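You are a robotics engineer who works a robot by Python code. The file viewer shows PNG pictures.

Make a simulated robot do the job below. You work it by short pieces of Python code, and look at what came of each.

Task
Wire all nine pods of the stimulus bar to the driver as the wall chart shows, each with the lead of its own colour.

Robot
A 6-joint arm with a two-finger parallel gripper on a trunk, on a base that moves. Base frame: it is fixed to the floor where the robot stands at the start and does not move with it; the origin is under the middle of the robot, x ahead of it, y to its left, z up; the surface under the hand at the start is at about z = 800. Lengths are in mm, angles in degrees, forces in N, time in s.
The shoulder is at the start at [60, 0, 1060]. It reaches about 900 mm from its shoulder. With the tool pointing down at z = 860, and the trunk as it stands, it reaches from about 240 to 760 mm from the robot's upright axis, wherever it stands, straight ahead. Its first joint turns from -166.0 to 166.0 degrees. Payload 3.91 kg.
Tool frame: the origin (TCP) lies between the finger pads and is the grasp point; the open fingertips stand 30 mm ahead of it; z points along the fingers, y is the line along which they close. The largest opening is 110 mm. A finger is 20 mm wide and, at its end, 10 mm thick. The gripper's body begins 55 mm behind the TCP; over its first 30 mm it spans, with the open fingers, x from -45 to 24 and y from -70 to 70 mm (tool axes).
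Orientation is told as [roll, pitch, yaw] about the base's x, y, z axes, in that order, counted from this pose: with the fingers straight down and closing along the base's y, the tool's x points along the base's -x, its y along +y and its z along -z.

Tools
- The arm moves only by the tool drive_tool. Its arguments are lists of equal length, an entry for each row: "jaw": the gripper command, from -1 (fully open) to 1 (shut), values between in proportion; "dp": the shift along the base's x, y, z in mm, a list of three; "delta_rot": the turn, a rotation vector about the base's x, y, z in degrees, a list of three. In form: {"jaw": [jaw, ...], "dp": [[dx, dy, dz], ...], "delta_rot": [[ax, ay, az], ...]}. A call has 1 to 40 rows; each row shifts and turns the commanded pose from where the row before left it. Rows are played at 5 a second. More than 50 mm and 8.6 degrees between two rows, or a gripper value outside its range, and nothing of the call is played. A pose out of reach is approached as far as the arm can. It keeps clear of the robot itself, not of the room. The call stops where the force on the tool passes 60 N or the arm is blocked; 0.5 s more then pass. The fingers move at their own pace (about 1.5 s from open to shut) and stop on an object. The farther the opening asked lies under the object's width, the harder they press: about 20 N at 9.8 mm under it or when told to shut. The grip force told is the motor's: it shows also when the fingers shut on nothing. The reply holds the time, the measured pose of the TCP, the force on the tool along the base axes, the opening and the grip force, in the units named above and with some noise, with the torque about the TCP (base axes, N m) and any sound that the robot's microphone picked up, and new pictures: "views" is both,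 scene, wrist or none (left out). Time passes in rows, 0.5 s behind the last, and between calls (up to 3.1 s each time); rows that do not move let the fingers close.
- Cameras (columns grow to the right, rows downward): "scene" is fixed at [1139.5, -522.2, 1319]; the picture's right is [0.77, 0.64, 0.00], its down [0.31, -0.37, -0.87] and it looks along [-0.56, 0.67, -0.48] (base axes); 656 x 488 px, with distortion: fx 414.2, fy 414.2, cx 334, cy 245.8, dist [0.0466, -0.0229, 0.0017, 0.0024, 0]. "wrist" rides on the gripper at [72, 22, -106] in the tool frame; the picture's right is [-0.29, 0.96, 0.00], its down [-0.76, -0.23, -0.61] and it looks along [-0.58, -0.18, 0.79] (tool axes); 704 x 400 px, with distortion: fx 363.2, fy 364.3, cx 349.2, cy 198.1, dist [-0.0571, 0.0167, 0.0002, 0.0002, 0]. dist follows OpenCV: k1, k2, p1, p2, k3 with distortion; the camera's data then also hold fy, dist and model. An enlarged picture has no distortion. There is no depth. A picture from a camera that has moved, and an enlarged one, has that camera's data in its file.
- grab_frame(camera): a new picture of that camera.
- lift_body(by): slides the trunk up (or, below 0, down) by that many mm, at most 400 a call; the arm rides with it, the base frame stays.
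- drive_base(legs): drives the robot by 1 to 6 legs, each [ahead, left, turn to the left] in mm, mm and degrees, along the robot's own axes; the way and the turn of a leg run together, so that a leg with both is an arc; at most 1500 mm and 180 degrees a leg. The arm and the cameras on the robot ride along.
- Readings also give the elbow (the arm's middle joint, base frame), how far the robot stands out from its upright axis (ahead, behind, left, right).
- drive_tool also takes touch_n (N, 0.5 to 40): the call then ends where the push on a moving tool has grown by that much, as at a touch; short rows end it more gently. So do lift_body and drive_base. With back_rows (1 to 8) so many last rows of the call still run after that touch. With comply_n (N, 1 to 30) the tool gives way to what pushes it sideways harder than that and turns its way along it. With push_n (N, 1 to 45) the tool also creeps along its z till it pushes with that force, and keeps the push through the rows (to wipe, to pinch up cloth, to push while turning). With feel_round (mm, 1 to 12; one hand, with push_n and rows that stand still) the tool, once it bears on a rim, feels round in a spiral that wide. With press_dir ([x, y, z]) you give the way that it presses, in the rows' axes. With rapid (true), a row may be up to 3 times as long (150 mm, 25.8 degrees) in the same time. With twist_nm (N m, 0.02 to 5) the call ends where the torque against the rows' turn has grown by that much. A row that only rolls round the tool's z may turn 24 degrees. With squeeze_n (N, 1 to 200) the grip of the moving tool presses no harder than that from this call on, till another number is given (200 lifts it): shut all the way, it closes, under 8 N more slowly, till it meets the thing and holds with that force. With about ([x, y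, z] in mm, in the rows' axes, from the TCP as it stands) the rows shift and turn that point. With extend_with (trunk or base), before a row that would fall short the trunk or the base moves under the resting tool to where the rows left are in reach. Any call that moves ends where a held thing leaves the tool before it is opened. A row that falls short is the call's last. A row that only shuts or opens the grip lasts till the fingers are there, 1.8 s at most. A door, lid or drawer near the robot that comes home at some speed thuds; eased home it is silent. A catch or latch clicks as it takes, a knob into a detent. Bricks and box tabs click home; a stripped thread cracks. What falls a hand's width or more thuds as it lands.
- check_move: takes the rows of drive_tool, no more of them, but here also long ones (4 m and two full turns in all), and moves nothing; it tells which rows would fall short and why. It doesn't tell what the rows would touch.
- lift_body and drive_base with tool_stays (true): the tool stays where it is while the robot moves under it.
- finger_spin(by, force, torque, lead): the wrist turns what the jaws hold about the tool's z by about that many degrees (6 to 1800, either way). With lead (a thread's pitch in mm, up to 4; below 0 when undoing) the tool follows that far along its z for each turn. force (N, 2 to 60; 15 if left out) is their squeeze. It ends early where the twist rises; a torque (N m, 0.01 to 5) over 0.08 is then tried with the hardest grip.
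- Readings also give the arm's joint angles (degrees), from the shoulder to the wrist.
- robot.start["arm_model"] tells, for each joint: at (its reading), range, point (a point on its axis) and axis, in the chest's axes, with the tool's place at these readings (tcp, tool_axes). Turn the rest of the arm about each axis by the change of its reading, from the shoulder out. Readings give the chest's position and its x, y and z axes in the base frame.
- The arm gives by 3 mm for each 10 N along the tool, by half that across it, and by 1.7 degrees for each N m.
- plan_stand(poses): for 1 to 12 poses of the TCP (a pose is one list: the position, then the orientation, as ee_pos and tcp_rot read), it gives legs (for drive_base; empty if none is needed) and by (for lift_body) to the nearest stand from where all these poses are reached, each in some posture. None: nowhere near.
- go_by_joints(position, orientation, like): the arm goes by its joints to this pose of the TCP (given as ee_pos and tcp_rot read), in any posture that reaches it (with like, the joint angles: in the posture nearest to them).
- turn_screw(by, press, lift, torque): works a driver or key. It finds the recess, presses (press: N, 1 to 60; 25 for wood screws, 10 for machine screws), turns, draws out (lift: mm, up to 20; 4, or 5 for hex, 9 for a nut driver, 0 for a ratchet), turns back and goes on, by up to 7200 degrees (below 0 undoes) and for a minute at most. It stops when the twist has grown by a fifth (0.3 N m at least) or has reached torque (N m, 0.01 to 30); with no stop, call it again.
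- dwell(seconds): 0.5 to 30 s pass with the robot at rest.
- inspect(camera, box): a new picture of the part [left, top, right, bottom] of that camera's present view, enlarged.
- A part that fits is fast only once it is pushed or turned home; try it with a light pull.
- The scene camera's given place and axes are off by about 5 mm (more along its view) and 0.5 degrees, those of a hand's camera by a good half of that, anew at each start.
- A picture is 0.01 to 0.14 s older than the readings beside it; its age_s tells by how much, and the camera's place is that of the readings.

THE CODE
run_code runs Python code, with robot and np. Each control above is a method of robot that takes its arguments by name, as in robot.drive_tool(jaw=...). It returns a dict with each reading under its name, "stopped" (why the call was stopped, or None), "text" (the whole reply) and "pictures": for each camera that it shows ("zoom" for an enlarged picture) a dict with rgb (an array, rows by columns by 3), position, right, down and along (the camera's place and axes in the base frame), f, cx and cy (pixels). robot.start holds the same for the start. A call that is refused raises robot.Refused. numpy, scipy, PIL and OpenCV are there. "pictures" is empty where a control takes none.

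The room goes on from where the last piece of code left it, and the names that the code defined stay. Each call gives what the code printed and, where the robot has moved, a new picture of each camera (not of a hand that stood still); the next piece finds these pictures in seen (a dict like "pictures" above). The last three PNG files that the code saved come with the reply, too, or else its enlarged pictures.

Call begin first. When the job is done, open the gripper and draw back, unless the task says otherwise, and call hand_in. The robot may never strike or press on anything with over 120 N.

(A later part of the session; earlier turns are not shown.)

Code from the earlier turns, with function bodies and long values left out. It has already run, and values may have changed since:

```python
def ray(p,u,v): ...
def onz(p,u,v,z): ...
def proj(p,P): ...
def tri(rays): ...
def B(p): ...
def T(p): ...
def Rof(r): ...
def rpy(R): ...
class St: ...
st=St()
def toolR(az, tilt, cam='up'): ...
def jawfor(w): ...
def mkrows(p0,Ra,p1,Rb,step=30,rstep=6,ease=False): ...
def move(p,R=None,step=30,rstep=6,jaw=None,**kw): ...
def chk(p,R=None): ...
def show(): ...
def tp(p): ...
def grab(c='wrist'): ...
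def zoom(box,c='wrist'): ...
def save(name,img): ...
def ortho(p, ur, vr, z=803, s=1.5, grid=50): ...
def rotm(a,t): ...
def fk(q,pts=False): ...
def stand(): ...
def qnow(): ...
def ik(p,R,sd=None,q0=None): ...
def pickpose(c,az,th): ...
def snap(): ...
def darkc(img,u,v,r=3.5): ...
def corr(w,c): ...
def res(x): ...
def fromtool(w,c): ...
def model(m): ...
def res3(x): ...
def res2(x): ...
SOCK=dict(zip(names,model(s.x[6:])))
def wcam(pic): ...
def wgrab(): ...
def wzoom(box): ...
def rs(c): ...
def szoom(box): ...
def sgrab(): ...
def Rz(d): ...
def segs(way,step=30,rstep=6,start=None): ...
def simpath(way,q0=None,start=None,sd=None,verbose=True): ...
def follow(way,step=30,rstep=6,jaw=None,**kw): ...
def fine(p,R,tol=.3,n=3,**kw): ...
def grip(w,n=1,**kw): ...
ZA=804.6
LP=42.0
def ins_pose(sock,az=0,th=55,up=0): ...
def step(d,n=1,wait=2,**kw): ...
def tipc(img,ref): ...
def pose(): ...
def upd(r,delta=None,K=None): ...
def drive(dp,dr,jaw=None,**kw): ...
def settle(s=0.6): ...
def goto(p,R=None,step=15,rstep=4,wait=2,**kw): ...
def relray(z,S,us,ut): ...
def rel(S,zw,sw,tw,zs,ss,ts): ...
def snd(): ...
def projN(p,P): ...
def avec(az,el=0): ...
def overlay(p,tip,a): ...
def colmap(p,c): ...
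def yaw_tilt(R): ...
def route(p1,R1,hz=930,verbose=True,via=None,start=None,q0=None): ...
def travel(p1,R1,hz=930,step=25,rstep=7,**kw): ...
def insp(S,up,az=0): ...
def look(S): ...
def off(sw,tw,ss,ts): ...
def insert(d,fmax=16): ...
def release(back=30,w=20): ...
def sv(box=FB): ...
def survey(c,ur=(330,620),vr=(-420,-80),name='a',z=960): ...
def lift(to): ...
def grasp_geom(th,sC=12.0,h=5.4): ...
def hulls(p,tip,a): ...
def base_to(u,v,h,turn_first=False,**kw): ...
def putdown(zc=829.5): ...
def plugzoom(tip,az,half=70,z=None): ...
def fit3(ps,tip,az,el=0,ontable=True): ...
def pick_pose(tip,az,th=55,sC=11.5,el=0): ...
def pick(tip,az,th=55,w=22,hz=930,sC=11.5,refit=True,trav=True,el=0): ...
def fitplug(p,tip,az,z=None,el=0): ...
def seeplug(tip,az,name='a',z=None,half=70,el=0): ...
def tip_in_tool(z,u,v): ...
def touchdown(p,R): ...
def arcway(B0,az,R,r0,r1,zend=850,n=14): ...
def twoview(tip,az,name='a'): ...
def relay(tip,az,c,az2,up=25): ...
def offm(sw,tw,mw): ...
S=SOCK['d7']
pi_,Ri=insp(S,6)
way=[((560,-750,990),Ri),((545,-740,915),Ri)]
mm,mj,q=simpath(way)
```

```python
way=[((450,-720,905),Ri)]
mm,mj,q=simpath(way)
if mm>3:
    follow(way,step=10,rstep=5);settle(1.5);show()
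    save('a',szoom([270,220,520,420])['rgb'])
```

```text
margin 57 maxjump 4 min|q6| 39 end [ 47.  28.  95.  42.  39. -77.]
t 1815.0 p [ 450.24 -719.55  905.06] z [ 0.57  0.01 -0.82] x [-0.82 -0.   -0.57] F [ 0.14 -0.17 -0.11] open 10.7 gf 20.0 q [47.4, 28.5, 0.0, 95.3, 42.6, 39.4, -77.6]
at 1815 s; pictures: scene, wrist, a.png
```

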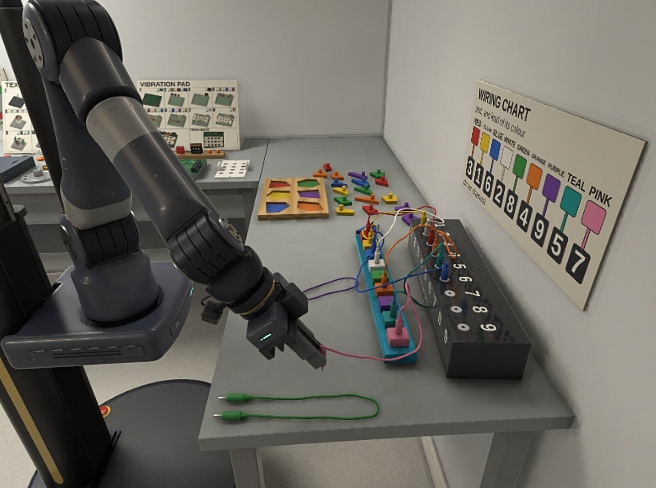

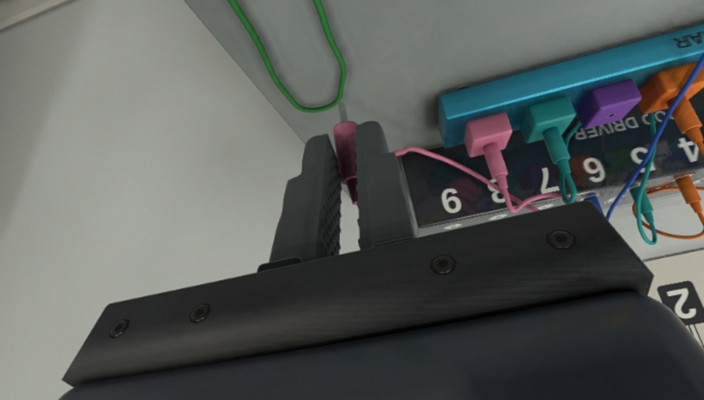

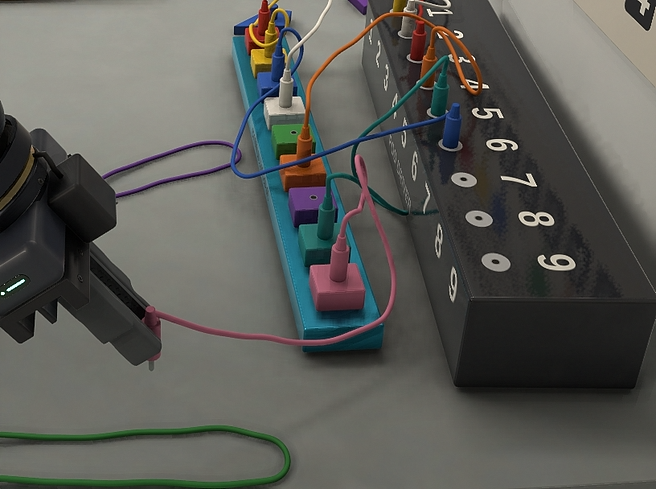

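```python
way=[((520,-770,885),Ri),((615,-760,885),Ri)]
mm,mj,q=simpath(way)
if mm>3:
    follow(way,step=8,rstep=5);settle(1.5);show()
    save('a',szoom([320,220,540,420])['rgb'])
```

```text
margin 60 maxjump 4 min|q6| 40 end [ 37.  50.  62.  31.  43. -56.]
t 1822.4 p [ 615.3  -759.98  884.78] z [ 0.58 -0.   -0.82] x [-0.82  0.01 -0.58] F [-0.19 -0.14  0.14] open 10.7 gf 20.4 q [37.5, 49.7, 0.0, 62.7, 31.2, 42.9, -56.1]
at 1822 s; pictures: scene, wrist, a.png
```

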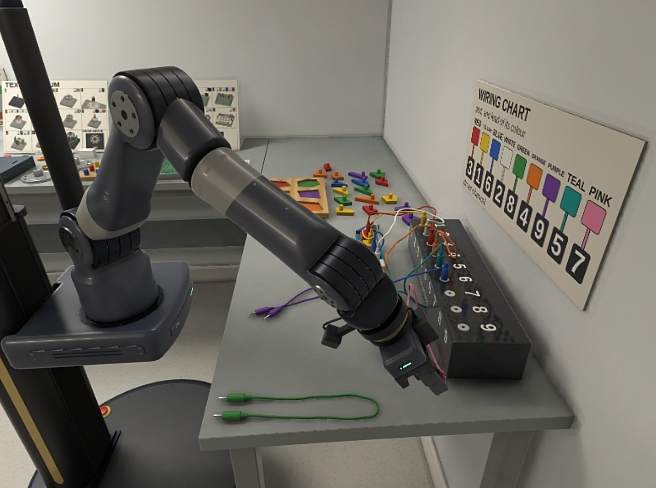

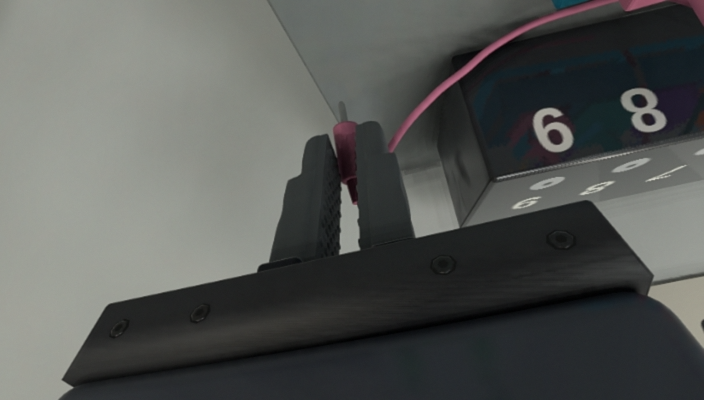

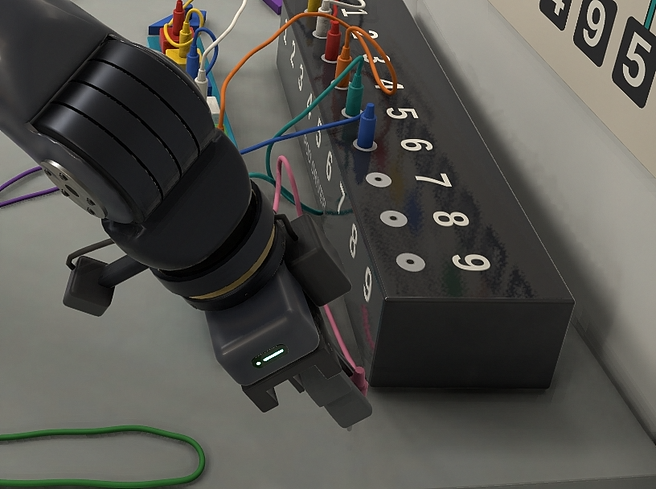

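```python
way=[((622,-750,930),Ri),((630,-700,948),Ri),((638,-600,950),Ri)]
mm,mj,q=simpath(way)
if mm>3:
    follow(way,step=8,rstep=5);settle(1.5);show()
    save('a',szoom([330,210,520,390])['rgb'])
```

```text
margin 58 maxjump 2 min|q6| 39 end [ 21.  36.  73.  20.  39. -33.]
t 1829.5 p [ 637.31 -600.18  949.11] z [ 0.58  0.   -0.82] x [-0.82 -0.   -0.58] F [-0.05 -0.16 -0.11] open 10.7 gf 19.9 q [21.1, 36.2, 0.0, 73.8, 20.1, 38.4, -34.0]
at 1829 s; pictures: scene, wrist, a.png
```

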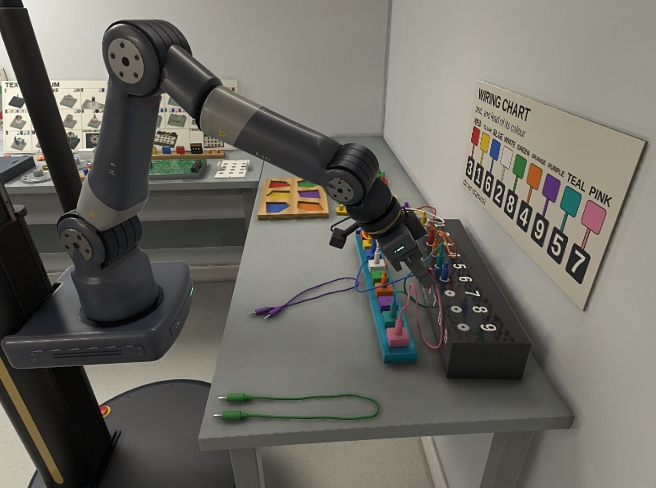

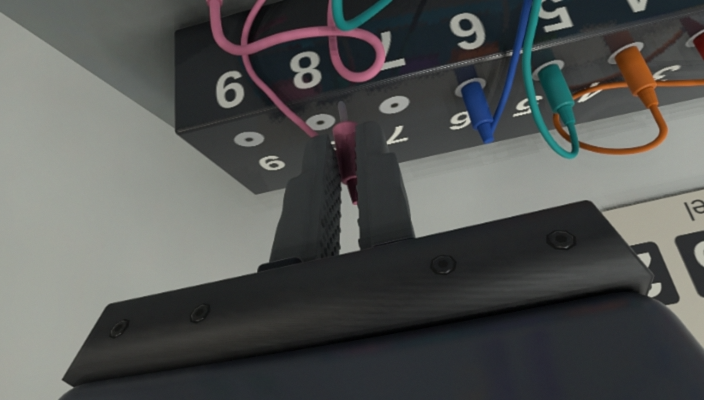

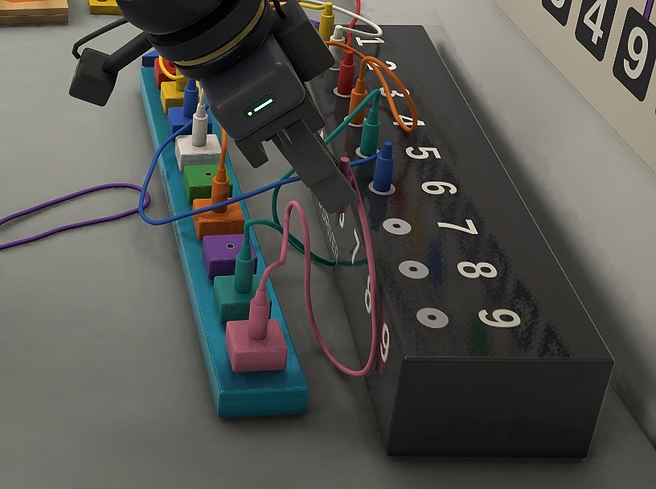

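```python
follow([((660,-578,945),Ri),(pi_+[0,0,6],Ri)],step=8,rstep=5);goto(pi_,Ri,step=4);settle(1);look(S);show()
save('a',szoom([330,210,520,390])['rgb'])
```

```text
wrist sock [177.62 166.97] tip [191.62 236.2 ] scene sock [599.75 263.68] tip [606.67 194.47]
t 1833.3 p [ 687.33 -575.61  933.86] z [ 0.58  0.   -0.82] x [-0.82 -0.   -0.58] F [ 0.02 -0.04 -0.06] open 10.7 gf 20.2 q [16.7, 42.9, 0.0, 65.5, 15.9, 38.8, -26.8]
at 1833 s; pictures: scene, wrist, b.png, a.png
```

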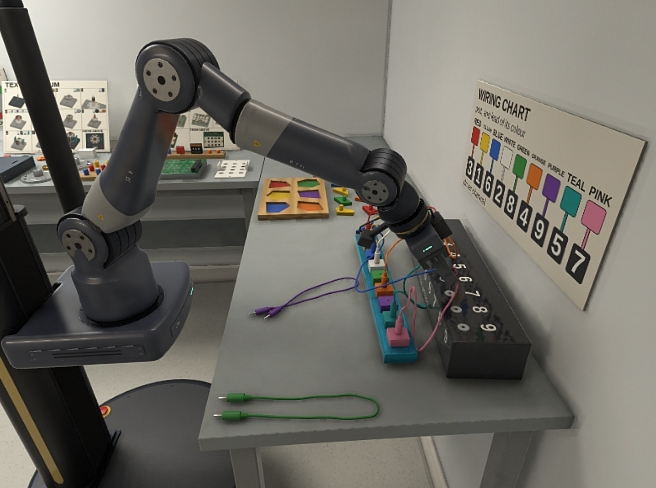

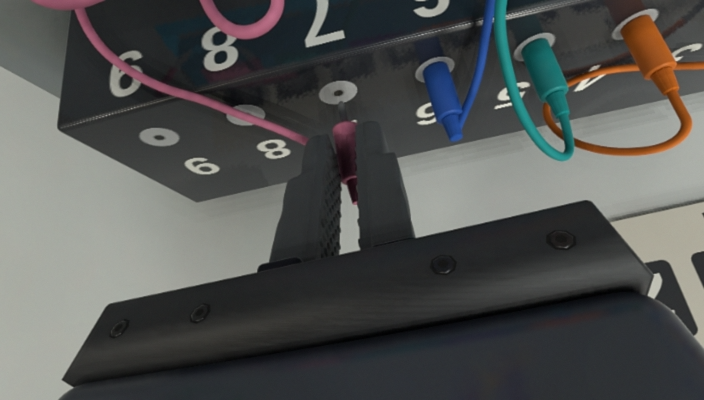

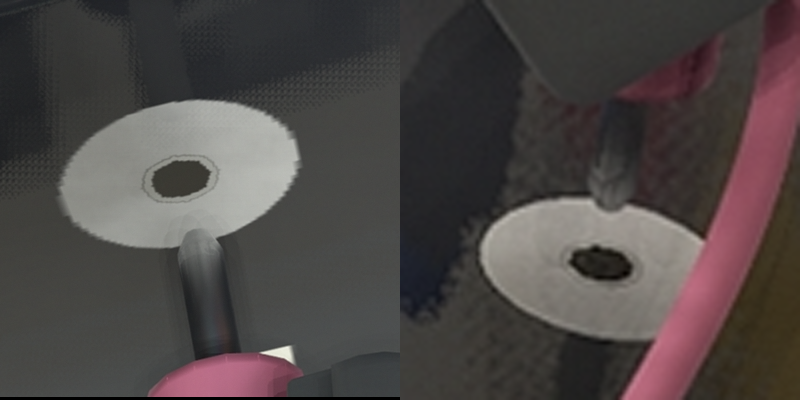

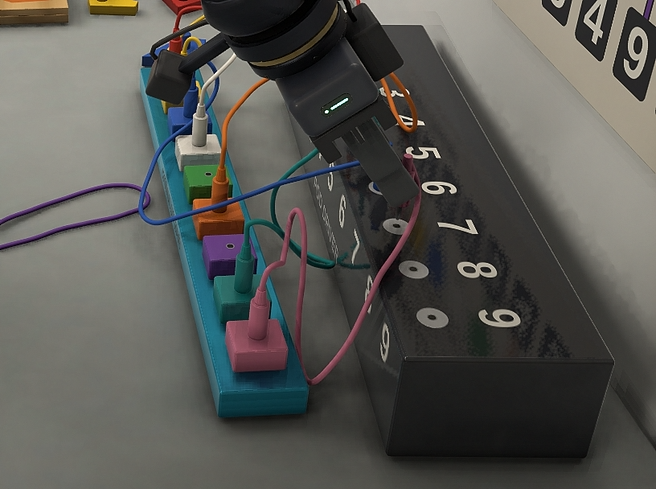

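```python
d=off((181,179),(196,230),(602,263),(611,205))
if np.hypot(*d[:2])<3 and 2<d[2]<9:
    ok=insert(d)
    if ok: release();goto(pose()[0]+[-40,0,70],step=12)
save('a',szoom([330,210,520,390])['rgb'])
```

```text
offset [0.08 0.45 4.83] miss 0.20
-0.5:0,-0,0.0 | 1.3:0,0,0.2 | 2.6:-0,1,0.9 | 4.0:0,-0,2.5 | 5.1:0,-0,3.7 | 6.4:-1,-0,2.9 | 7.4:-0,-0,3.6 | 8.0:-0,-1,4.8 | 9.1:-2,0,7.0 | 10.1:-3,0,8.2 | 11.3:-3,-0,9.8 | 12.3:-3,0,8.7 | 13.6:-1,0,8.5*['heard: snap'] | 14.6:-1,-0,8.8 | 15.4:-1,0,12.0 | 15.9:-1,0,15.1 | 16.3:-1,1,16.6
snap True
at 1856 s; pictures: scene, wrist, a.png
```

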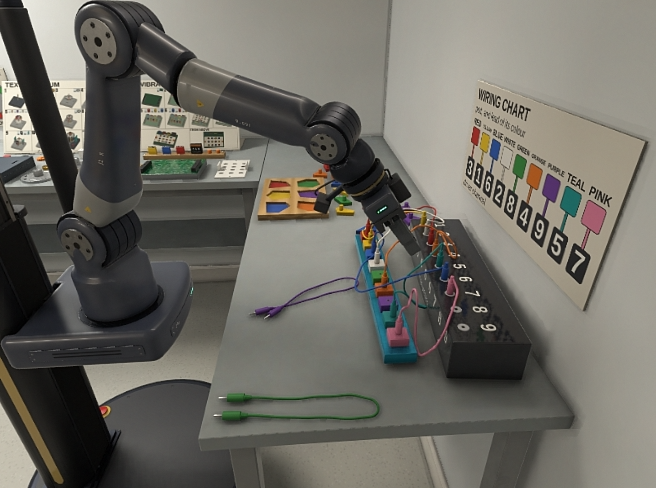

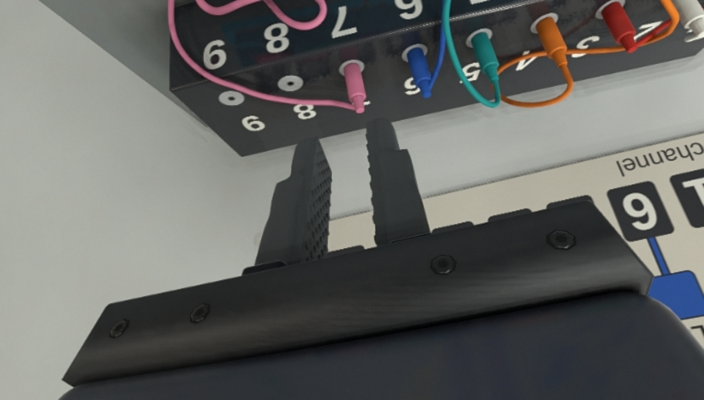

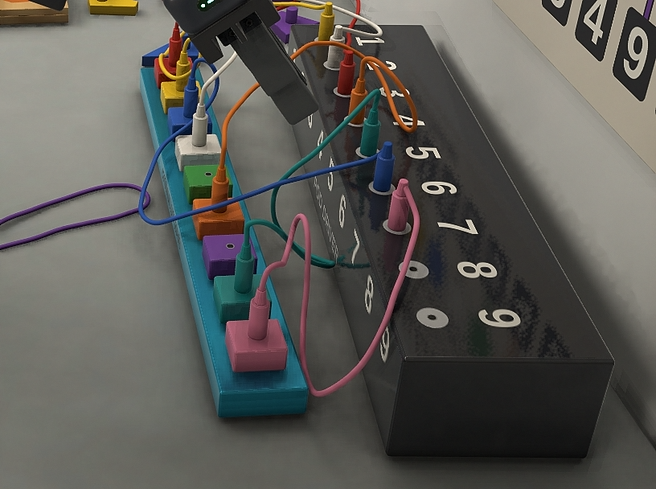

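```python
print(LP)
travel((420,-520,940),toolR(0,-10,'down'),hz=1010);settle()
tA,aA=seeplug((366,-531),-128,'a');tB,aB=seeplug((334,-516),-160,'b')
W=wgrab();save('c',ortho(W,(300,480),(-600,-400),z=ZA,s=3.5))
```

```text
42.0
route margin 26 jump 3 yaw 0 mode 0 [ 14.  23.  90.  -3.  77. -14.]
plug [ 366.4 -530.2  804.6] az -134.2 score 0.97
plug [ 332.7  -514.71  804.6 ] az -161.9 score 0.98
at 1862 s; pictures: scene, wrist, a.png, b.png, c.png
```

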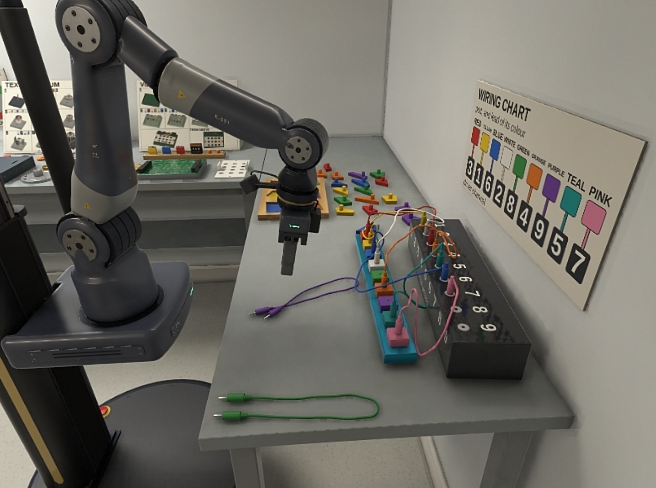

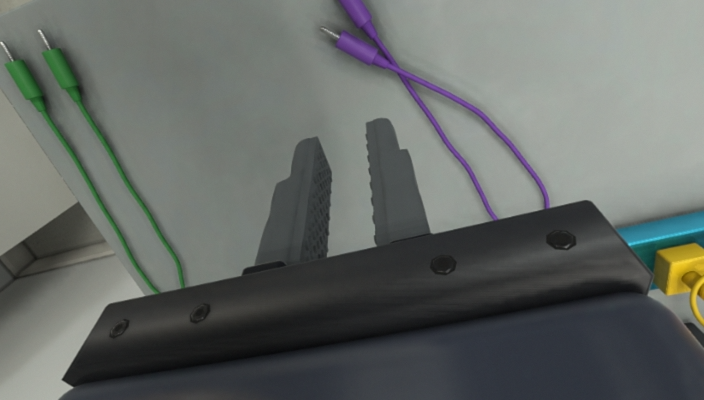

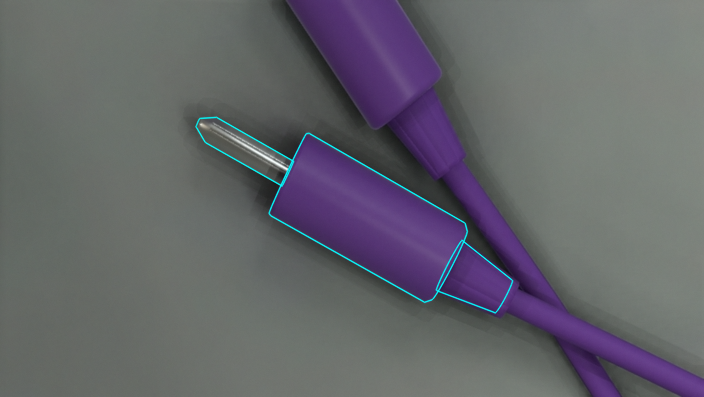

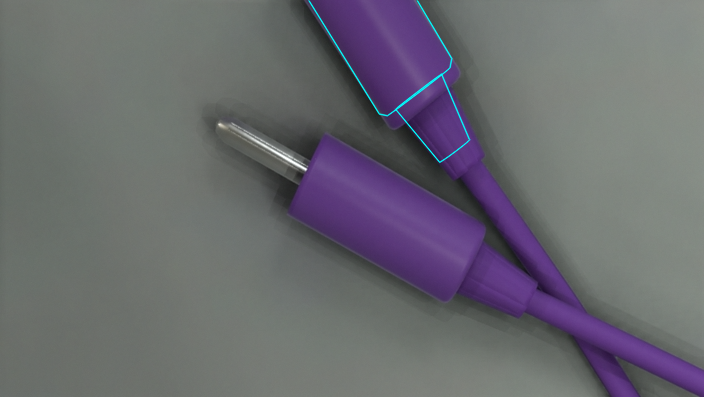

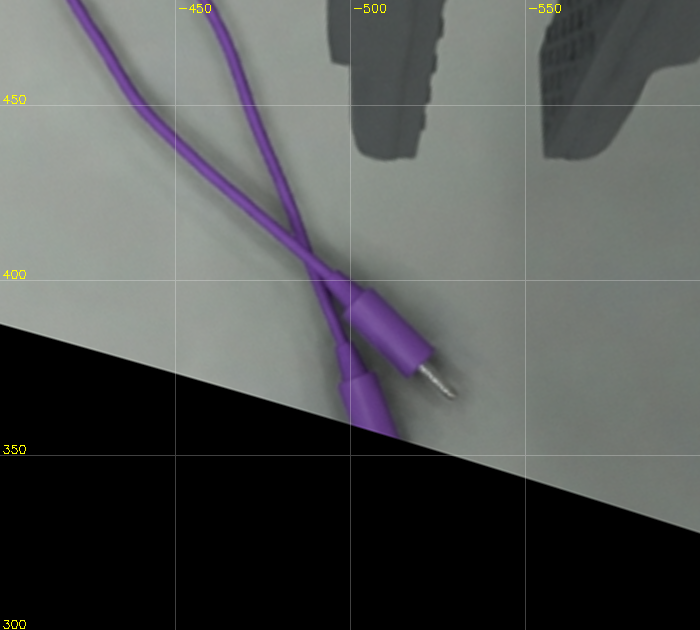

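```python
goto((385,-512,925),toolR(0,-10,'down'),step=10);settle()
tB,aB=seeplug((334,-514.3),-162,'c');tA,aA=seeplug(tA,aA,None)
pp,Rp=pick_pose(tB,aB,0,21,0);print(pp)
a=avec(aB);n=np.array([-a[1],a[0],0])
for sg in(1,-1):
    print([ (tB-s*a+sg*l*n)[:2].round(1) for s in (1,21) for l in (9,19)])
pick(tB,aB,th=0,w=18,sC=21,hz=900)
```

```text
plug [ 334.62 -515.46  804.6 ] az -159.9 score 0.97
plug [ 366.09 -530.73  804.6 ] az -133.3 score 0.79
[ 344.96 -511.69  829.2 ]
[array([ 338.6, -523.6]), array([ 342.1, -533. ]), array([ 357.4, -516.7]), array([ 360.9, -526.1])]
[array([ 332.5, -506.7]), array([ 329. , -497.3]), array([ 351.3, -499.8]), array([ 347.8, -490.4])]
route margin 38 jump 3 yaw 20 mode 0 [ 18.  14. 114.  -0.  52. -38.]
plug [ 335.9  -515.35  804.6 ] az -163.7 score 0.65
touch dz 0.6 [0.74 1.38 3.97] open 10.9 19.9
t 1878.1 p [ 346.33 -511.5   859.78] z [ 0.    0.01 -1.  ] x [-0.96 -0.28 -0.  ] F [ 0.27  1.27 -0.1 ] open 10.8 gf 19.6 q [17.8, 15.8, 0.0, 115.4, 0.4, 48.8, -34.7]
at 1878 s; pictures: scene, wrist, c.png, a.png, b.png
```

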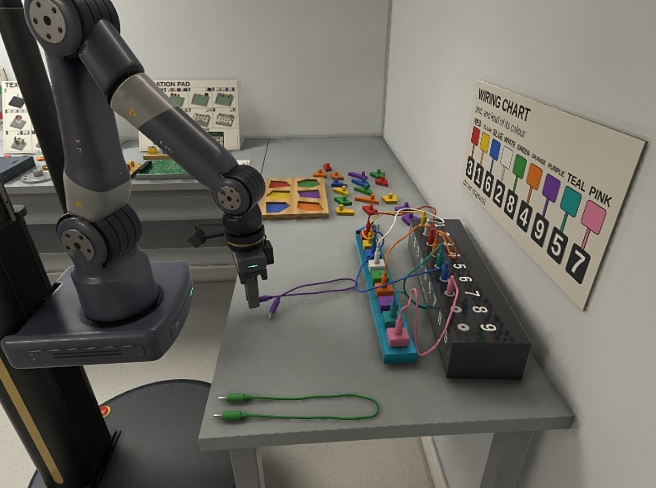

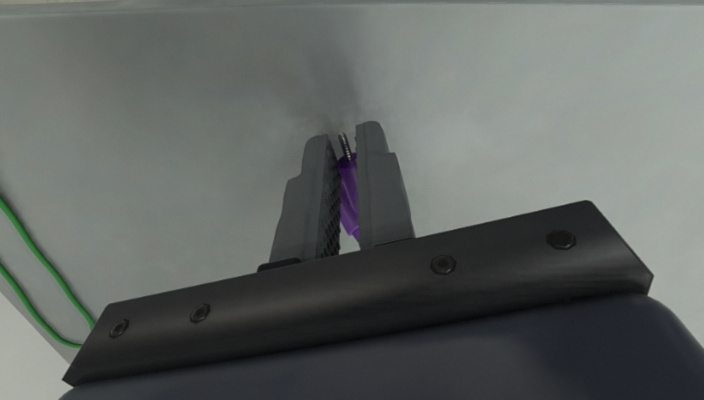

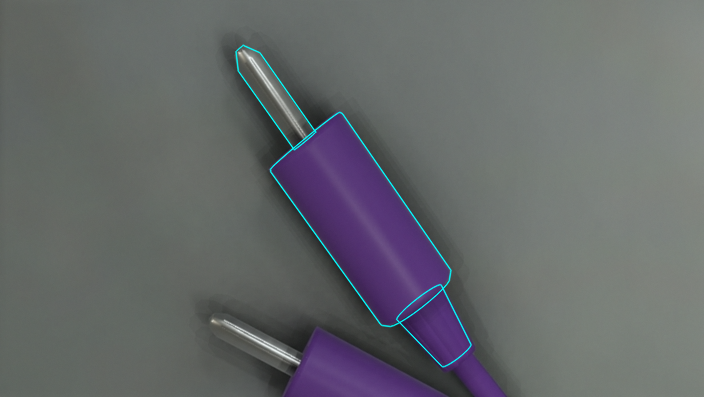

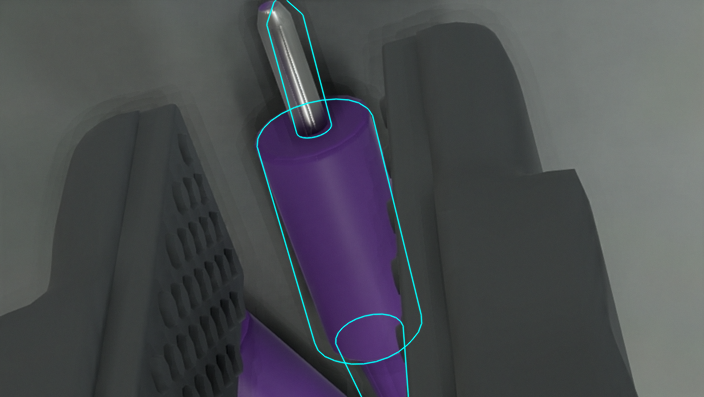

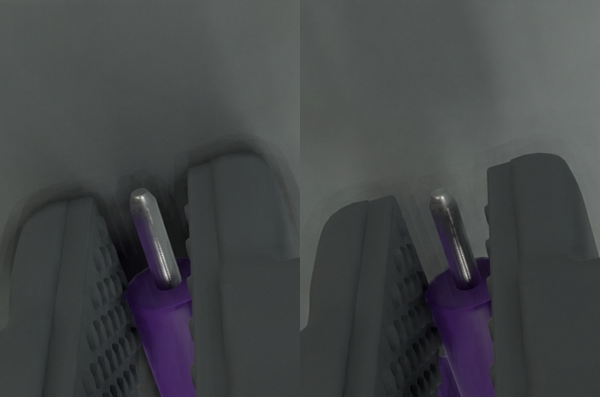

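```python
p,R=pose()
way=[((p[0],p[1],836),R),((352,-480,836),toolR(180,0,'up')),((372,-440,836),toolR(150,0,'up'))]
mm,mj,q=simpath(way)
if mm>3:
    follow(way,step=6,rstep=4);putdown()
    W=survey((400,-480),ur=(300,600),vr=(-640,-340),z=950)
```

```text
margin 35 maxjump 4 min|q6| 44 end [  4.  21. 115.  -0.  45.  26.]
put [ 371.59 -440.96  829.75] [-0.32 -0.27  4.06]
route margin 35 jump 4 yaw 30 mode 0 [ 12.  24.  87.  -2.  80. -12.]
at 1896 s; pictures: scene, wrist, a.png
```

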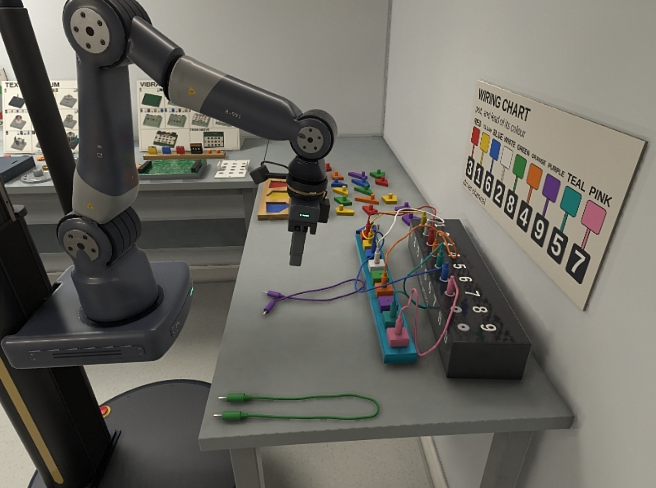

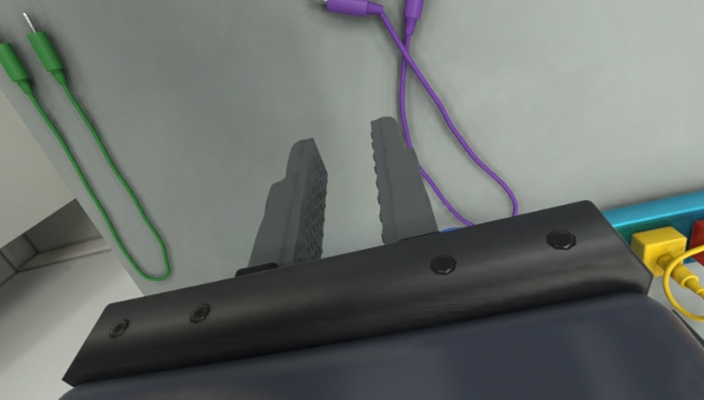

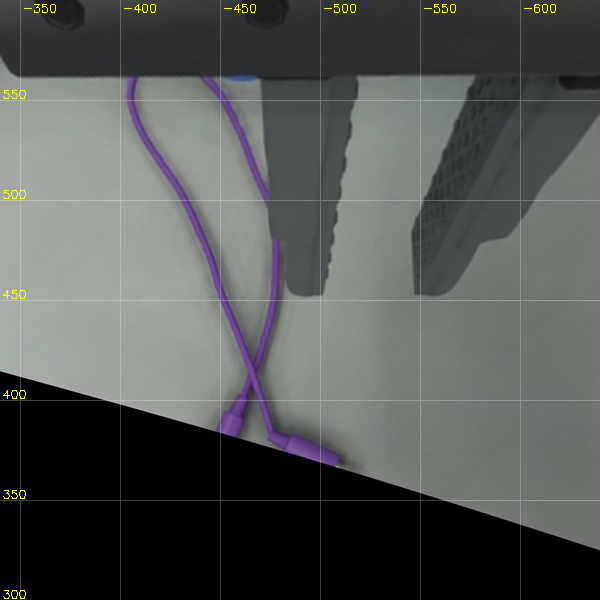

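```python
goto((400,-490,925),toolR(0,-10,'down'),step=10);settle()
tA,aA=seeplug((364,-522),-110,'c');tB,aB=seeplug((356,-440),153,'d')
pp,Rp=pick_pose(tA,aA,55,11.5,0);print(pp,ik(pp,Rp))
w=route(pp+[0,0,45],Rp,940)
for a_ in (-38,-20,0,20,40,60):
    st.th=55;print(a_,ik(*insp(SOCK['p7'],6,a_)))
```

```text
plug [ 361.96 -520.68  804.6 ] az -114.8 score 0.97
plug [ 356.65 -442.    804.6 ] az 155.6 score 0.95
[ 382.65 -475.89  824.6 ] (array([-13.72,  44.37,  99.62, -40.9 ,  80.4 , -28.04]), np.float64(34.59619406978821))
route margin 21 jump 3 yaw 66 mode 0 [-14.  38.  99. -40.  85. -32.]
-38 (array([  4.43,  33.41,  89.34, -36.12,  32.1 ,  59.78]), np.float64(62.66193801503613))
-20 (array([  9.69,  31.43,  92.59, -15.12,  22.1 ,  22.1 ]), np.float64(59.409086769078))
0 (array([ 16.06,  31.75,  92.06,  23.47,  24.14, -35.32]), np.float64(59.941964541264525))
20 (array([ 21.47,  34.64,  87.26,  39.14,  37.35, -69.3 ]), np.float64(64.73931898075917))
40 (array([ 24.92,  39.54,  78.87,  40.62,  53.15, -88.05]), np.float64(61.851920459988705))
60 (array([  26.22,   45.79,   67.78,   37.77,   69.05, -101.48]), np.float64(45.952260518751956))
at 1898 s; pictures: scene, wrist, c.png, d.png
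```

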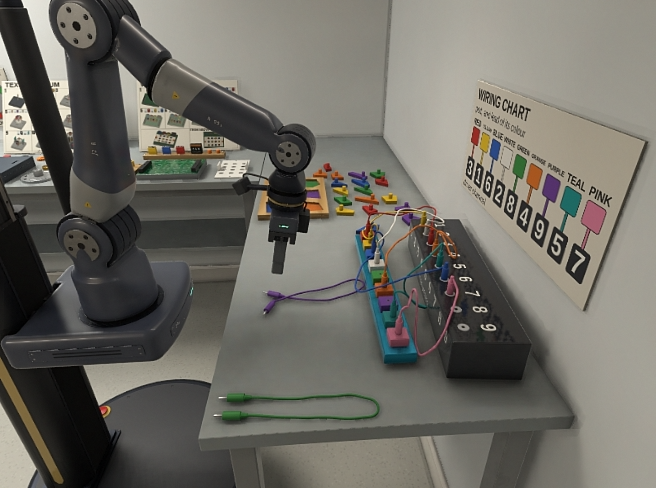

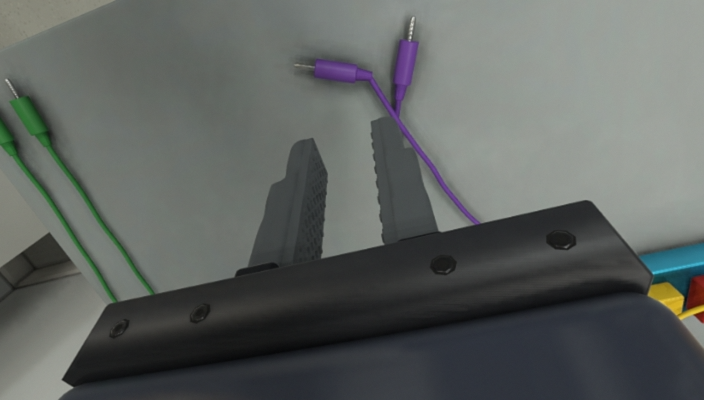

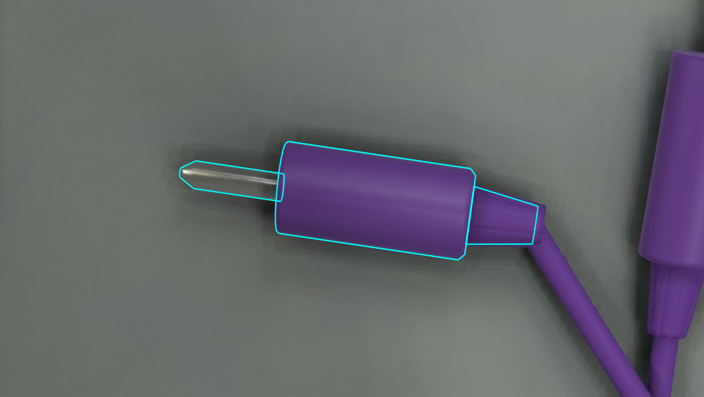

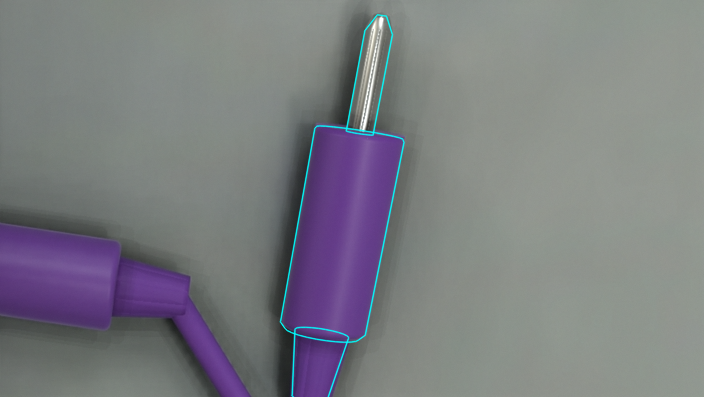

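```python
pick(tA,aA)
```

```text
route margin 22 jump 2 yaw 66 mode 0 [-14.  38.  99. -40.  85. -32.]
plug [ 361.19 -520.69  804.6 ] az -115.4 score 0.83
touch dz 0.5 [ 0.74 -2.14  4.81] open 10.9 20.1
t 1913.8 p [ 382.36 -476.17  855.4 ] z [-0.35 -0.74 -0.57] x [-0.24 -0.52  0.82] F [-0.64  0.35 -1.8 ] open 10.8 gf 19.9 q [-13.4, 40.0, 0.0, 99.3, -40.0, 83.9, -31.3]
at 1914 s; pictures: scene, wrist, a.png, b.png
```

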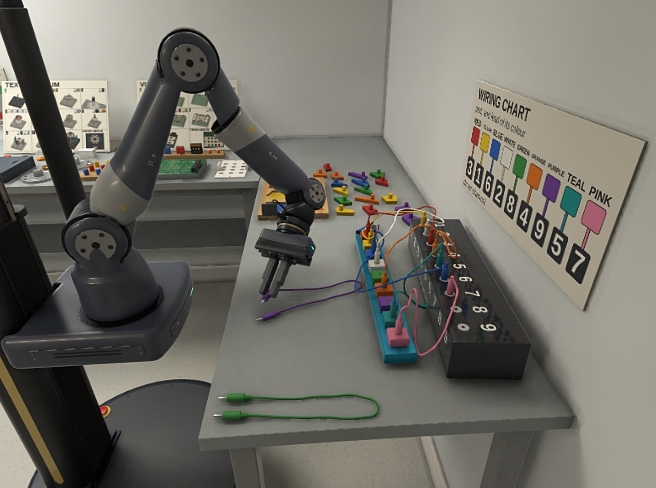

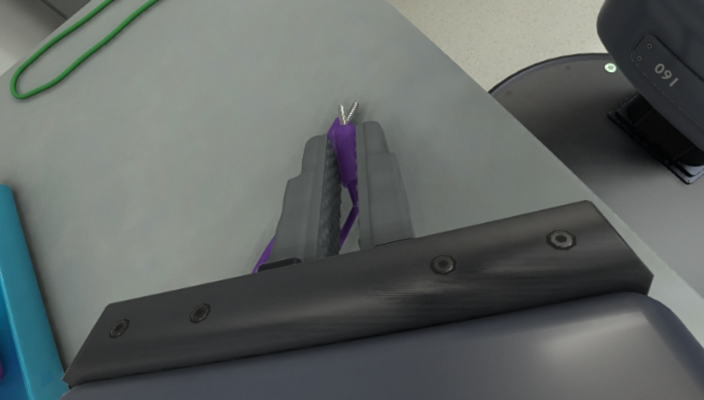

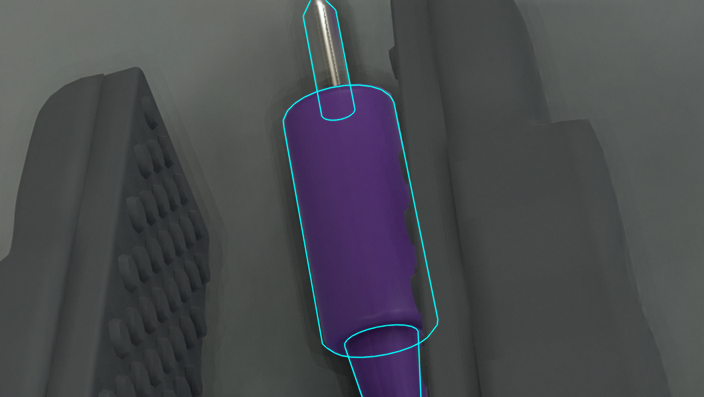

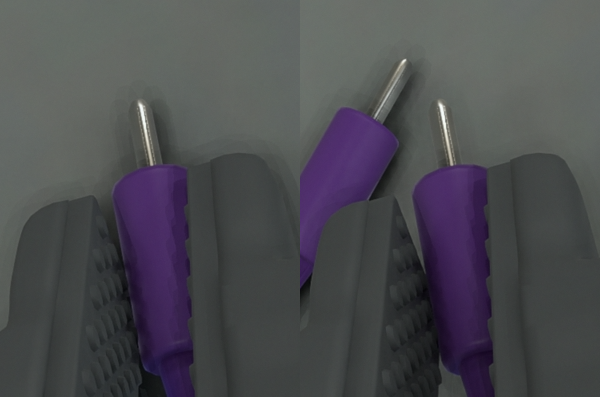

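```python
TT=tip_in_tool(st.Zg,290,101);print(TT)
S=SOCK['p7'];pi_,Ri=insp(S,6);print(pi_)
p,R=pose()
way=[((400,-480,930),toolR(-125,45,'up')),((420,-490,1010),toolR(-150,10,'up')),((440,-500,1080),toolR(-175,-20,'up'))]
mm,mj,q=simpath(way)
if mm>3:
    follow(way,step=10,rstep=4);settle(1.5);show()
    save('a',szoom([200,130,480,380])['rgb'])
```

```text
[11.54 -0.16 50.31]
[ 585.66 -538.91  894.23]
margin 23 maxjump 2 min|q6| 69 end [ 16.   3.  89.   8.  69. -23.]
t 1923.2 p [ 439.39 -501.11 1079.73] z [ 0.34  0.03 -0.94] x [-0.94 -0.08 -0.34] F [ 0.16 -0.04  0.1 ] open 10.8 gf 19.9 q [15.8, 3.3, 0.0, 88.9, 7.8, 69.4, -22.9]
at 1923 s; pictures: scene, wrist, a.png
```

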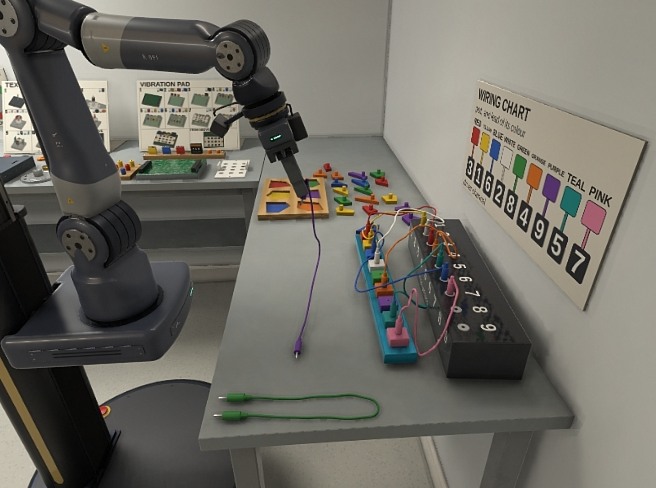

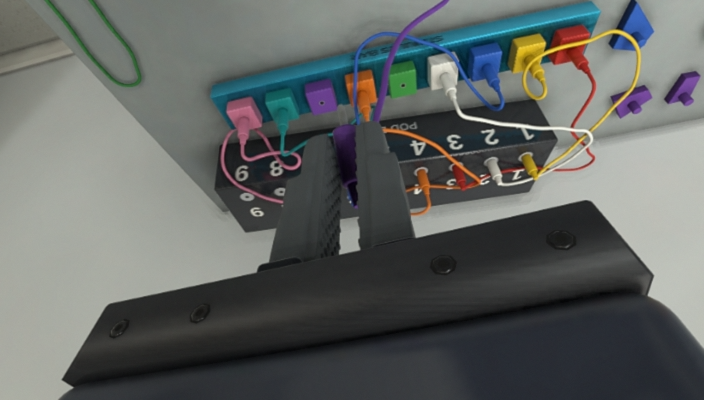

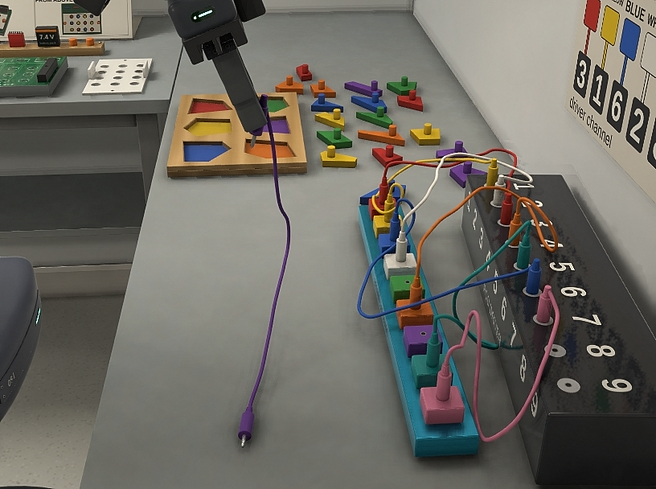

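```python
way=[((480,-470,1080),Ri),((550,-500,1040),Ri),((586,-539,975),Ri)]
mm,mj,q=simpath(way)
if mm>3:
    follow(way,step=10,rstep=4);settle(1.5);show()
    save('a',szoom([250,180,490,400])['rgb'])
```

```text
margin 49 maxjump 3 min|q6| 36 end [ 16.  25.  86.  16.  36. -27.]
t 1930.1 p [ 585.34 -538.49  975.16] z [ 0.57  0.   -0.82] x [-0.82  0.01 -0.57] F [-0.08 -0.17 -0.23] open 10.8 gf 19.9 q [16.0, 24.9, 0.0, 86.1, 15.8, 36.5, -26.0]
at 1930 s; pictures: scene, wrist, a.png
```

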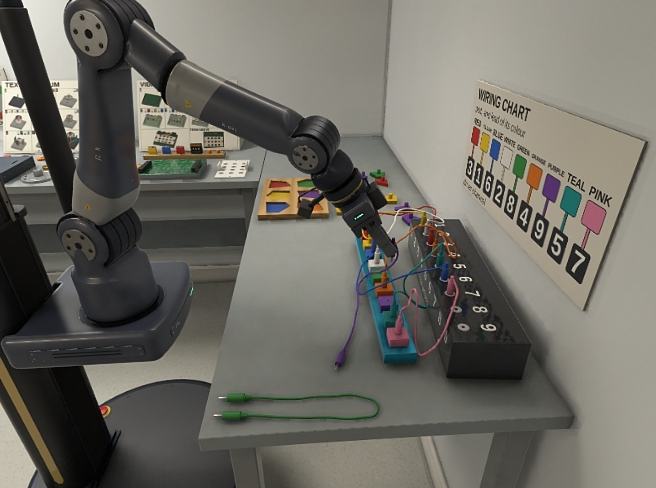

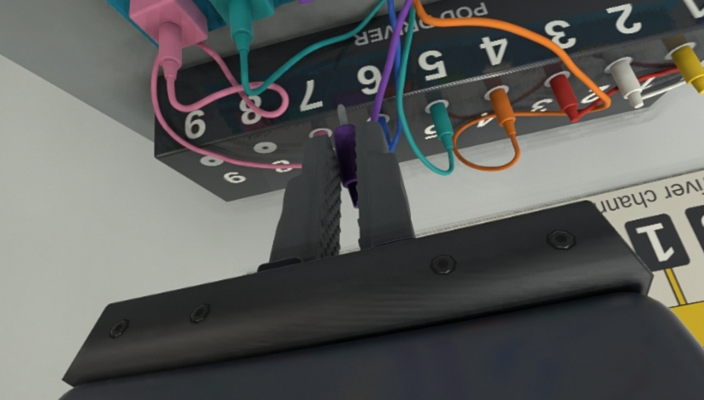

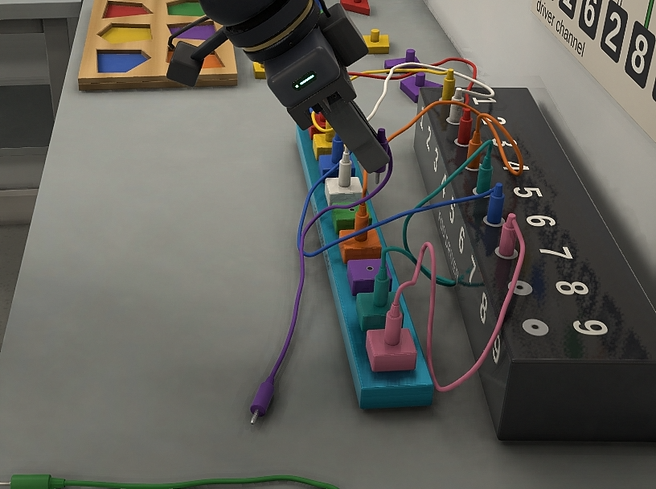

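```python
goto(pi_+[-25,0,35],Ri,step=8,wait=0);goto(pi_+[-8,0,8],Ri,step=6,touch_n=4,wait=0);goto(pi_,Ri,step=4,touch_n=4);settle(1);look(S);show()
save('a',szoom([310,220,470,390])['rgb'])
```

```text
wrist sock [184.13 186.51] tip [199.18 253.21] scene sock [608.85 271.81] tip [612.91 210.88]
t 1936.0 p [ 585.65 -538.87  894.16] z [ 0.57  0.   -0.82] x [-0.82  0.01 -0.57] F [-0.06  0.07 -0.01] open 10.8 gf 20.2 q [16.0, 31.8, 0.0, 92.2, 23.6, 23.9, -35.0]
at 1936 s; pictures: scene, wrist, b.png, a.png
```

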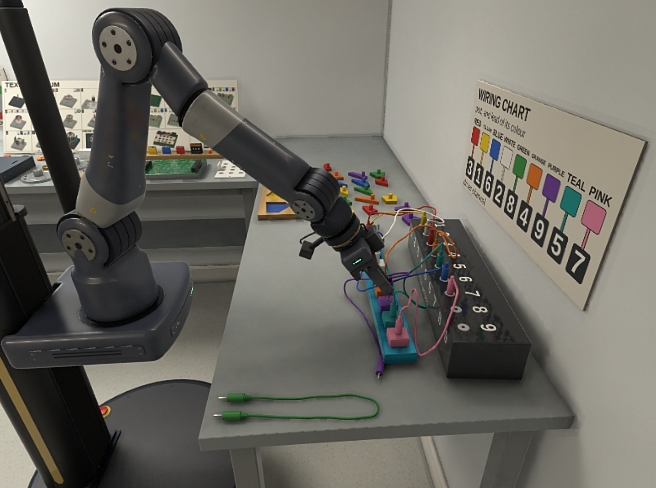

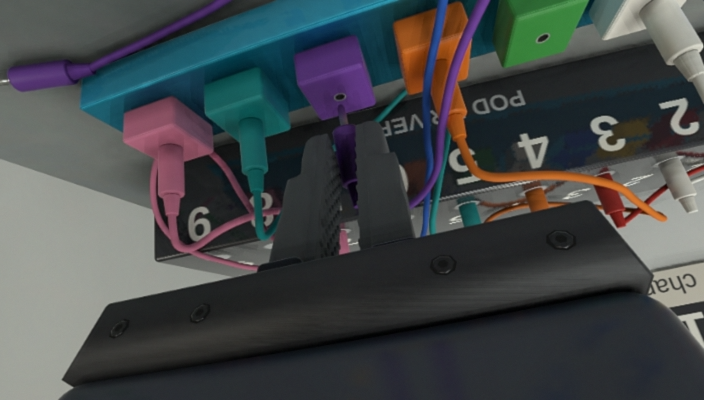

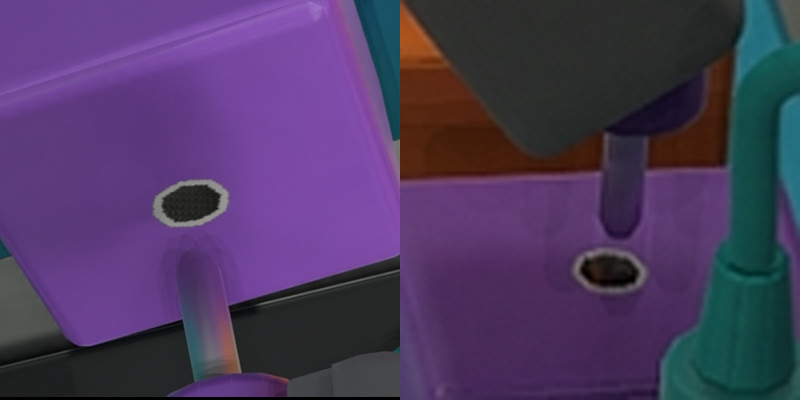

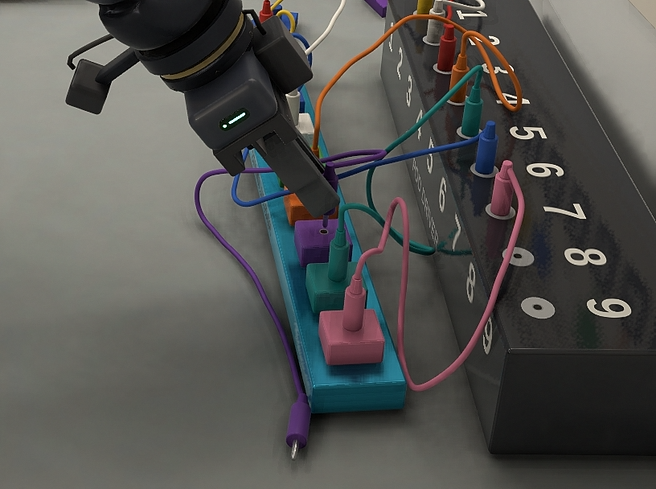

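```python
d=off((191,203),(197,250),(610,271),(620,235))
if np.hypot(*d[:2])<3 and 2<d[2]<9:
    ok=insert(d)
    if ok: release();goto(pose()[0]+[-40,0,70],step=12)
save('a',szoom([310,220,470,390])['rgb'])
```

```text
offset [ 0.51 -0.32  3.75] miss 0.02
0.5:0,0,0.1 | 2.0:1,1,1.5 | 3.3:2,1,1.6 | 4.6:2,2,2.1 | 5.7:1,1,3.9 | 7.2:1,-0,2.9 | 8.2:1,2,3.3 | 9.6:1,1,5.8 | 10.8:0,2,7.5 | 11.4:0,1,9.7 | 12.7:1,2,8.3 | 14.0:1,3,7.8*['heard: snap'] | 15.1:0,3,10.8 | 15.9:0,3,12.8 | 16.4:0,3,15.3 | 16.8:-0,4,18.6
snap True
at 1958 s; pictures: scene, wrist, a.png
```

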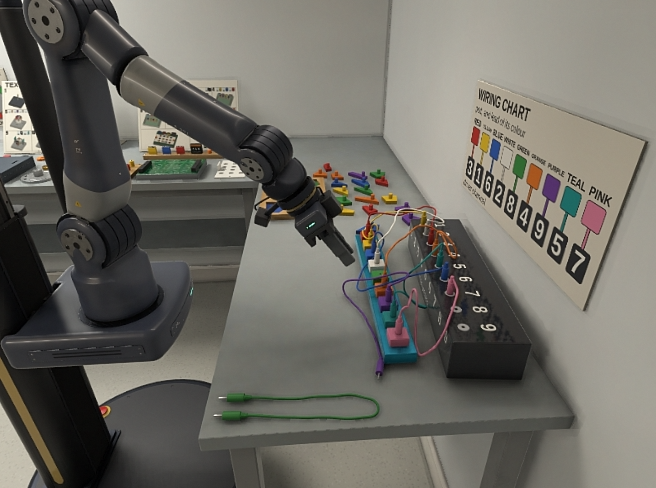

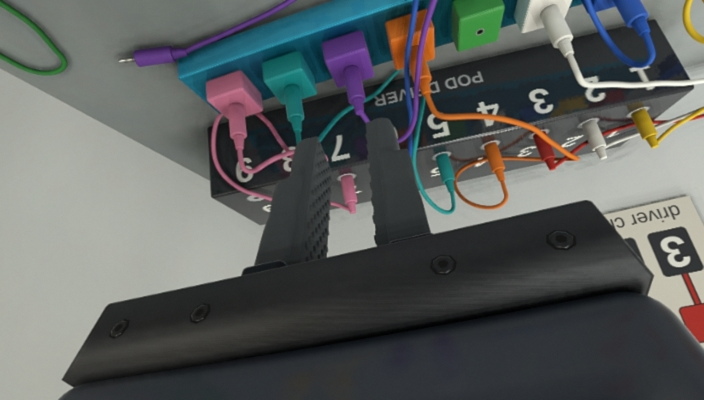

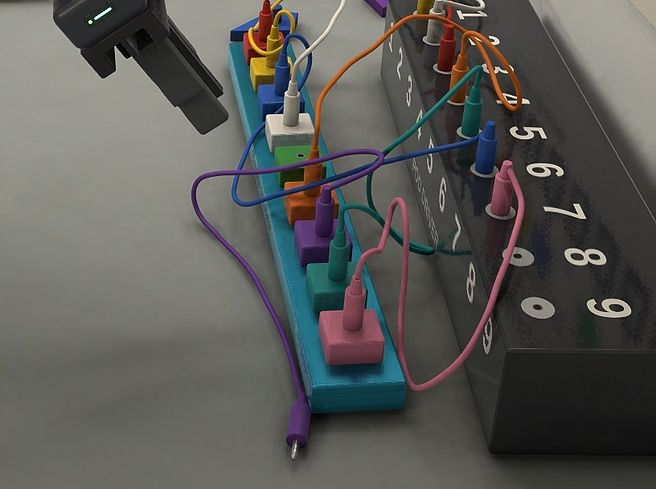

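```python
W=survey((570,-680),ur=(460,680),vr=(-790,-570),z=980)
save('a',ortho(W,(460,680),(-790,-570),z=ZA,s=3))
tB,aB=seeplug((555,-712),-105,'b')
```

```text
route margin 2 jump 8 yaw 0 mode 1 [ 26.  65.  10.  -5. 113. -28.]
plug [ 558.81 -698.65  804.6 ] az -106.0 score 0.98
at 1964 s; pictures: scene, wrist, a.png, b.png
```

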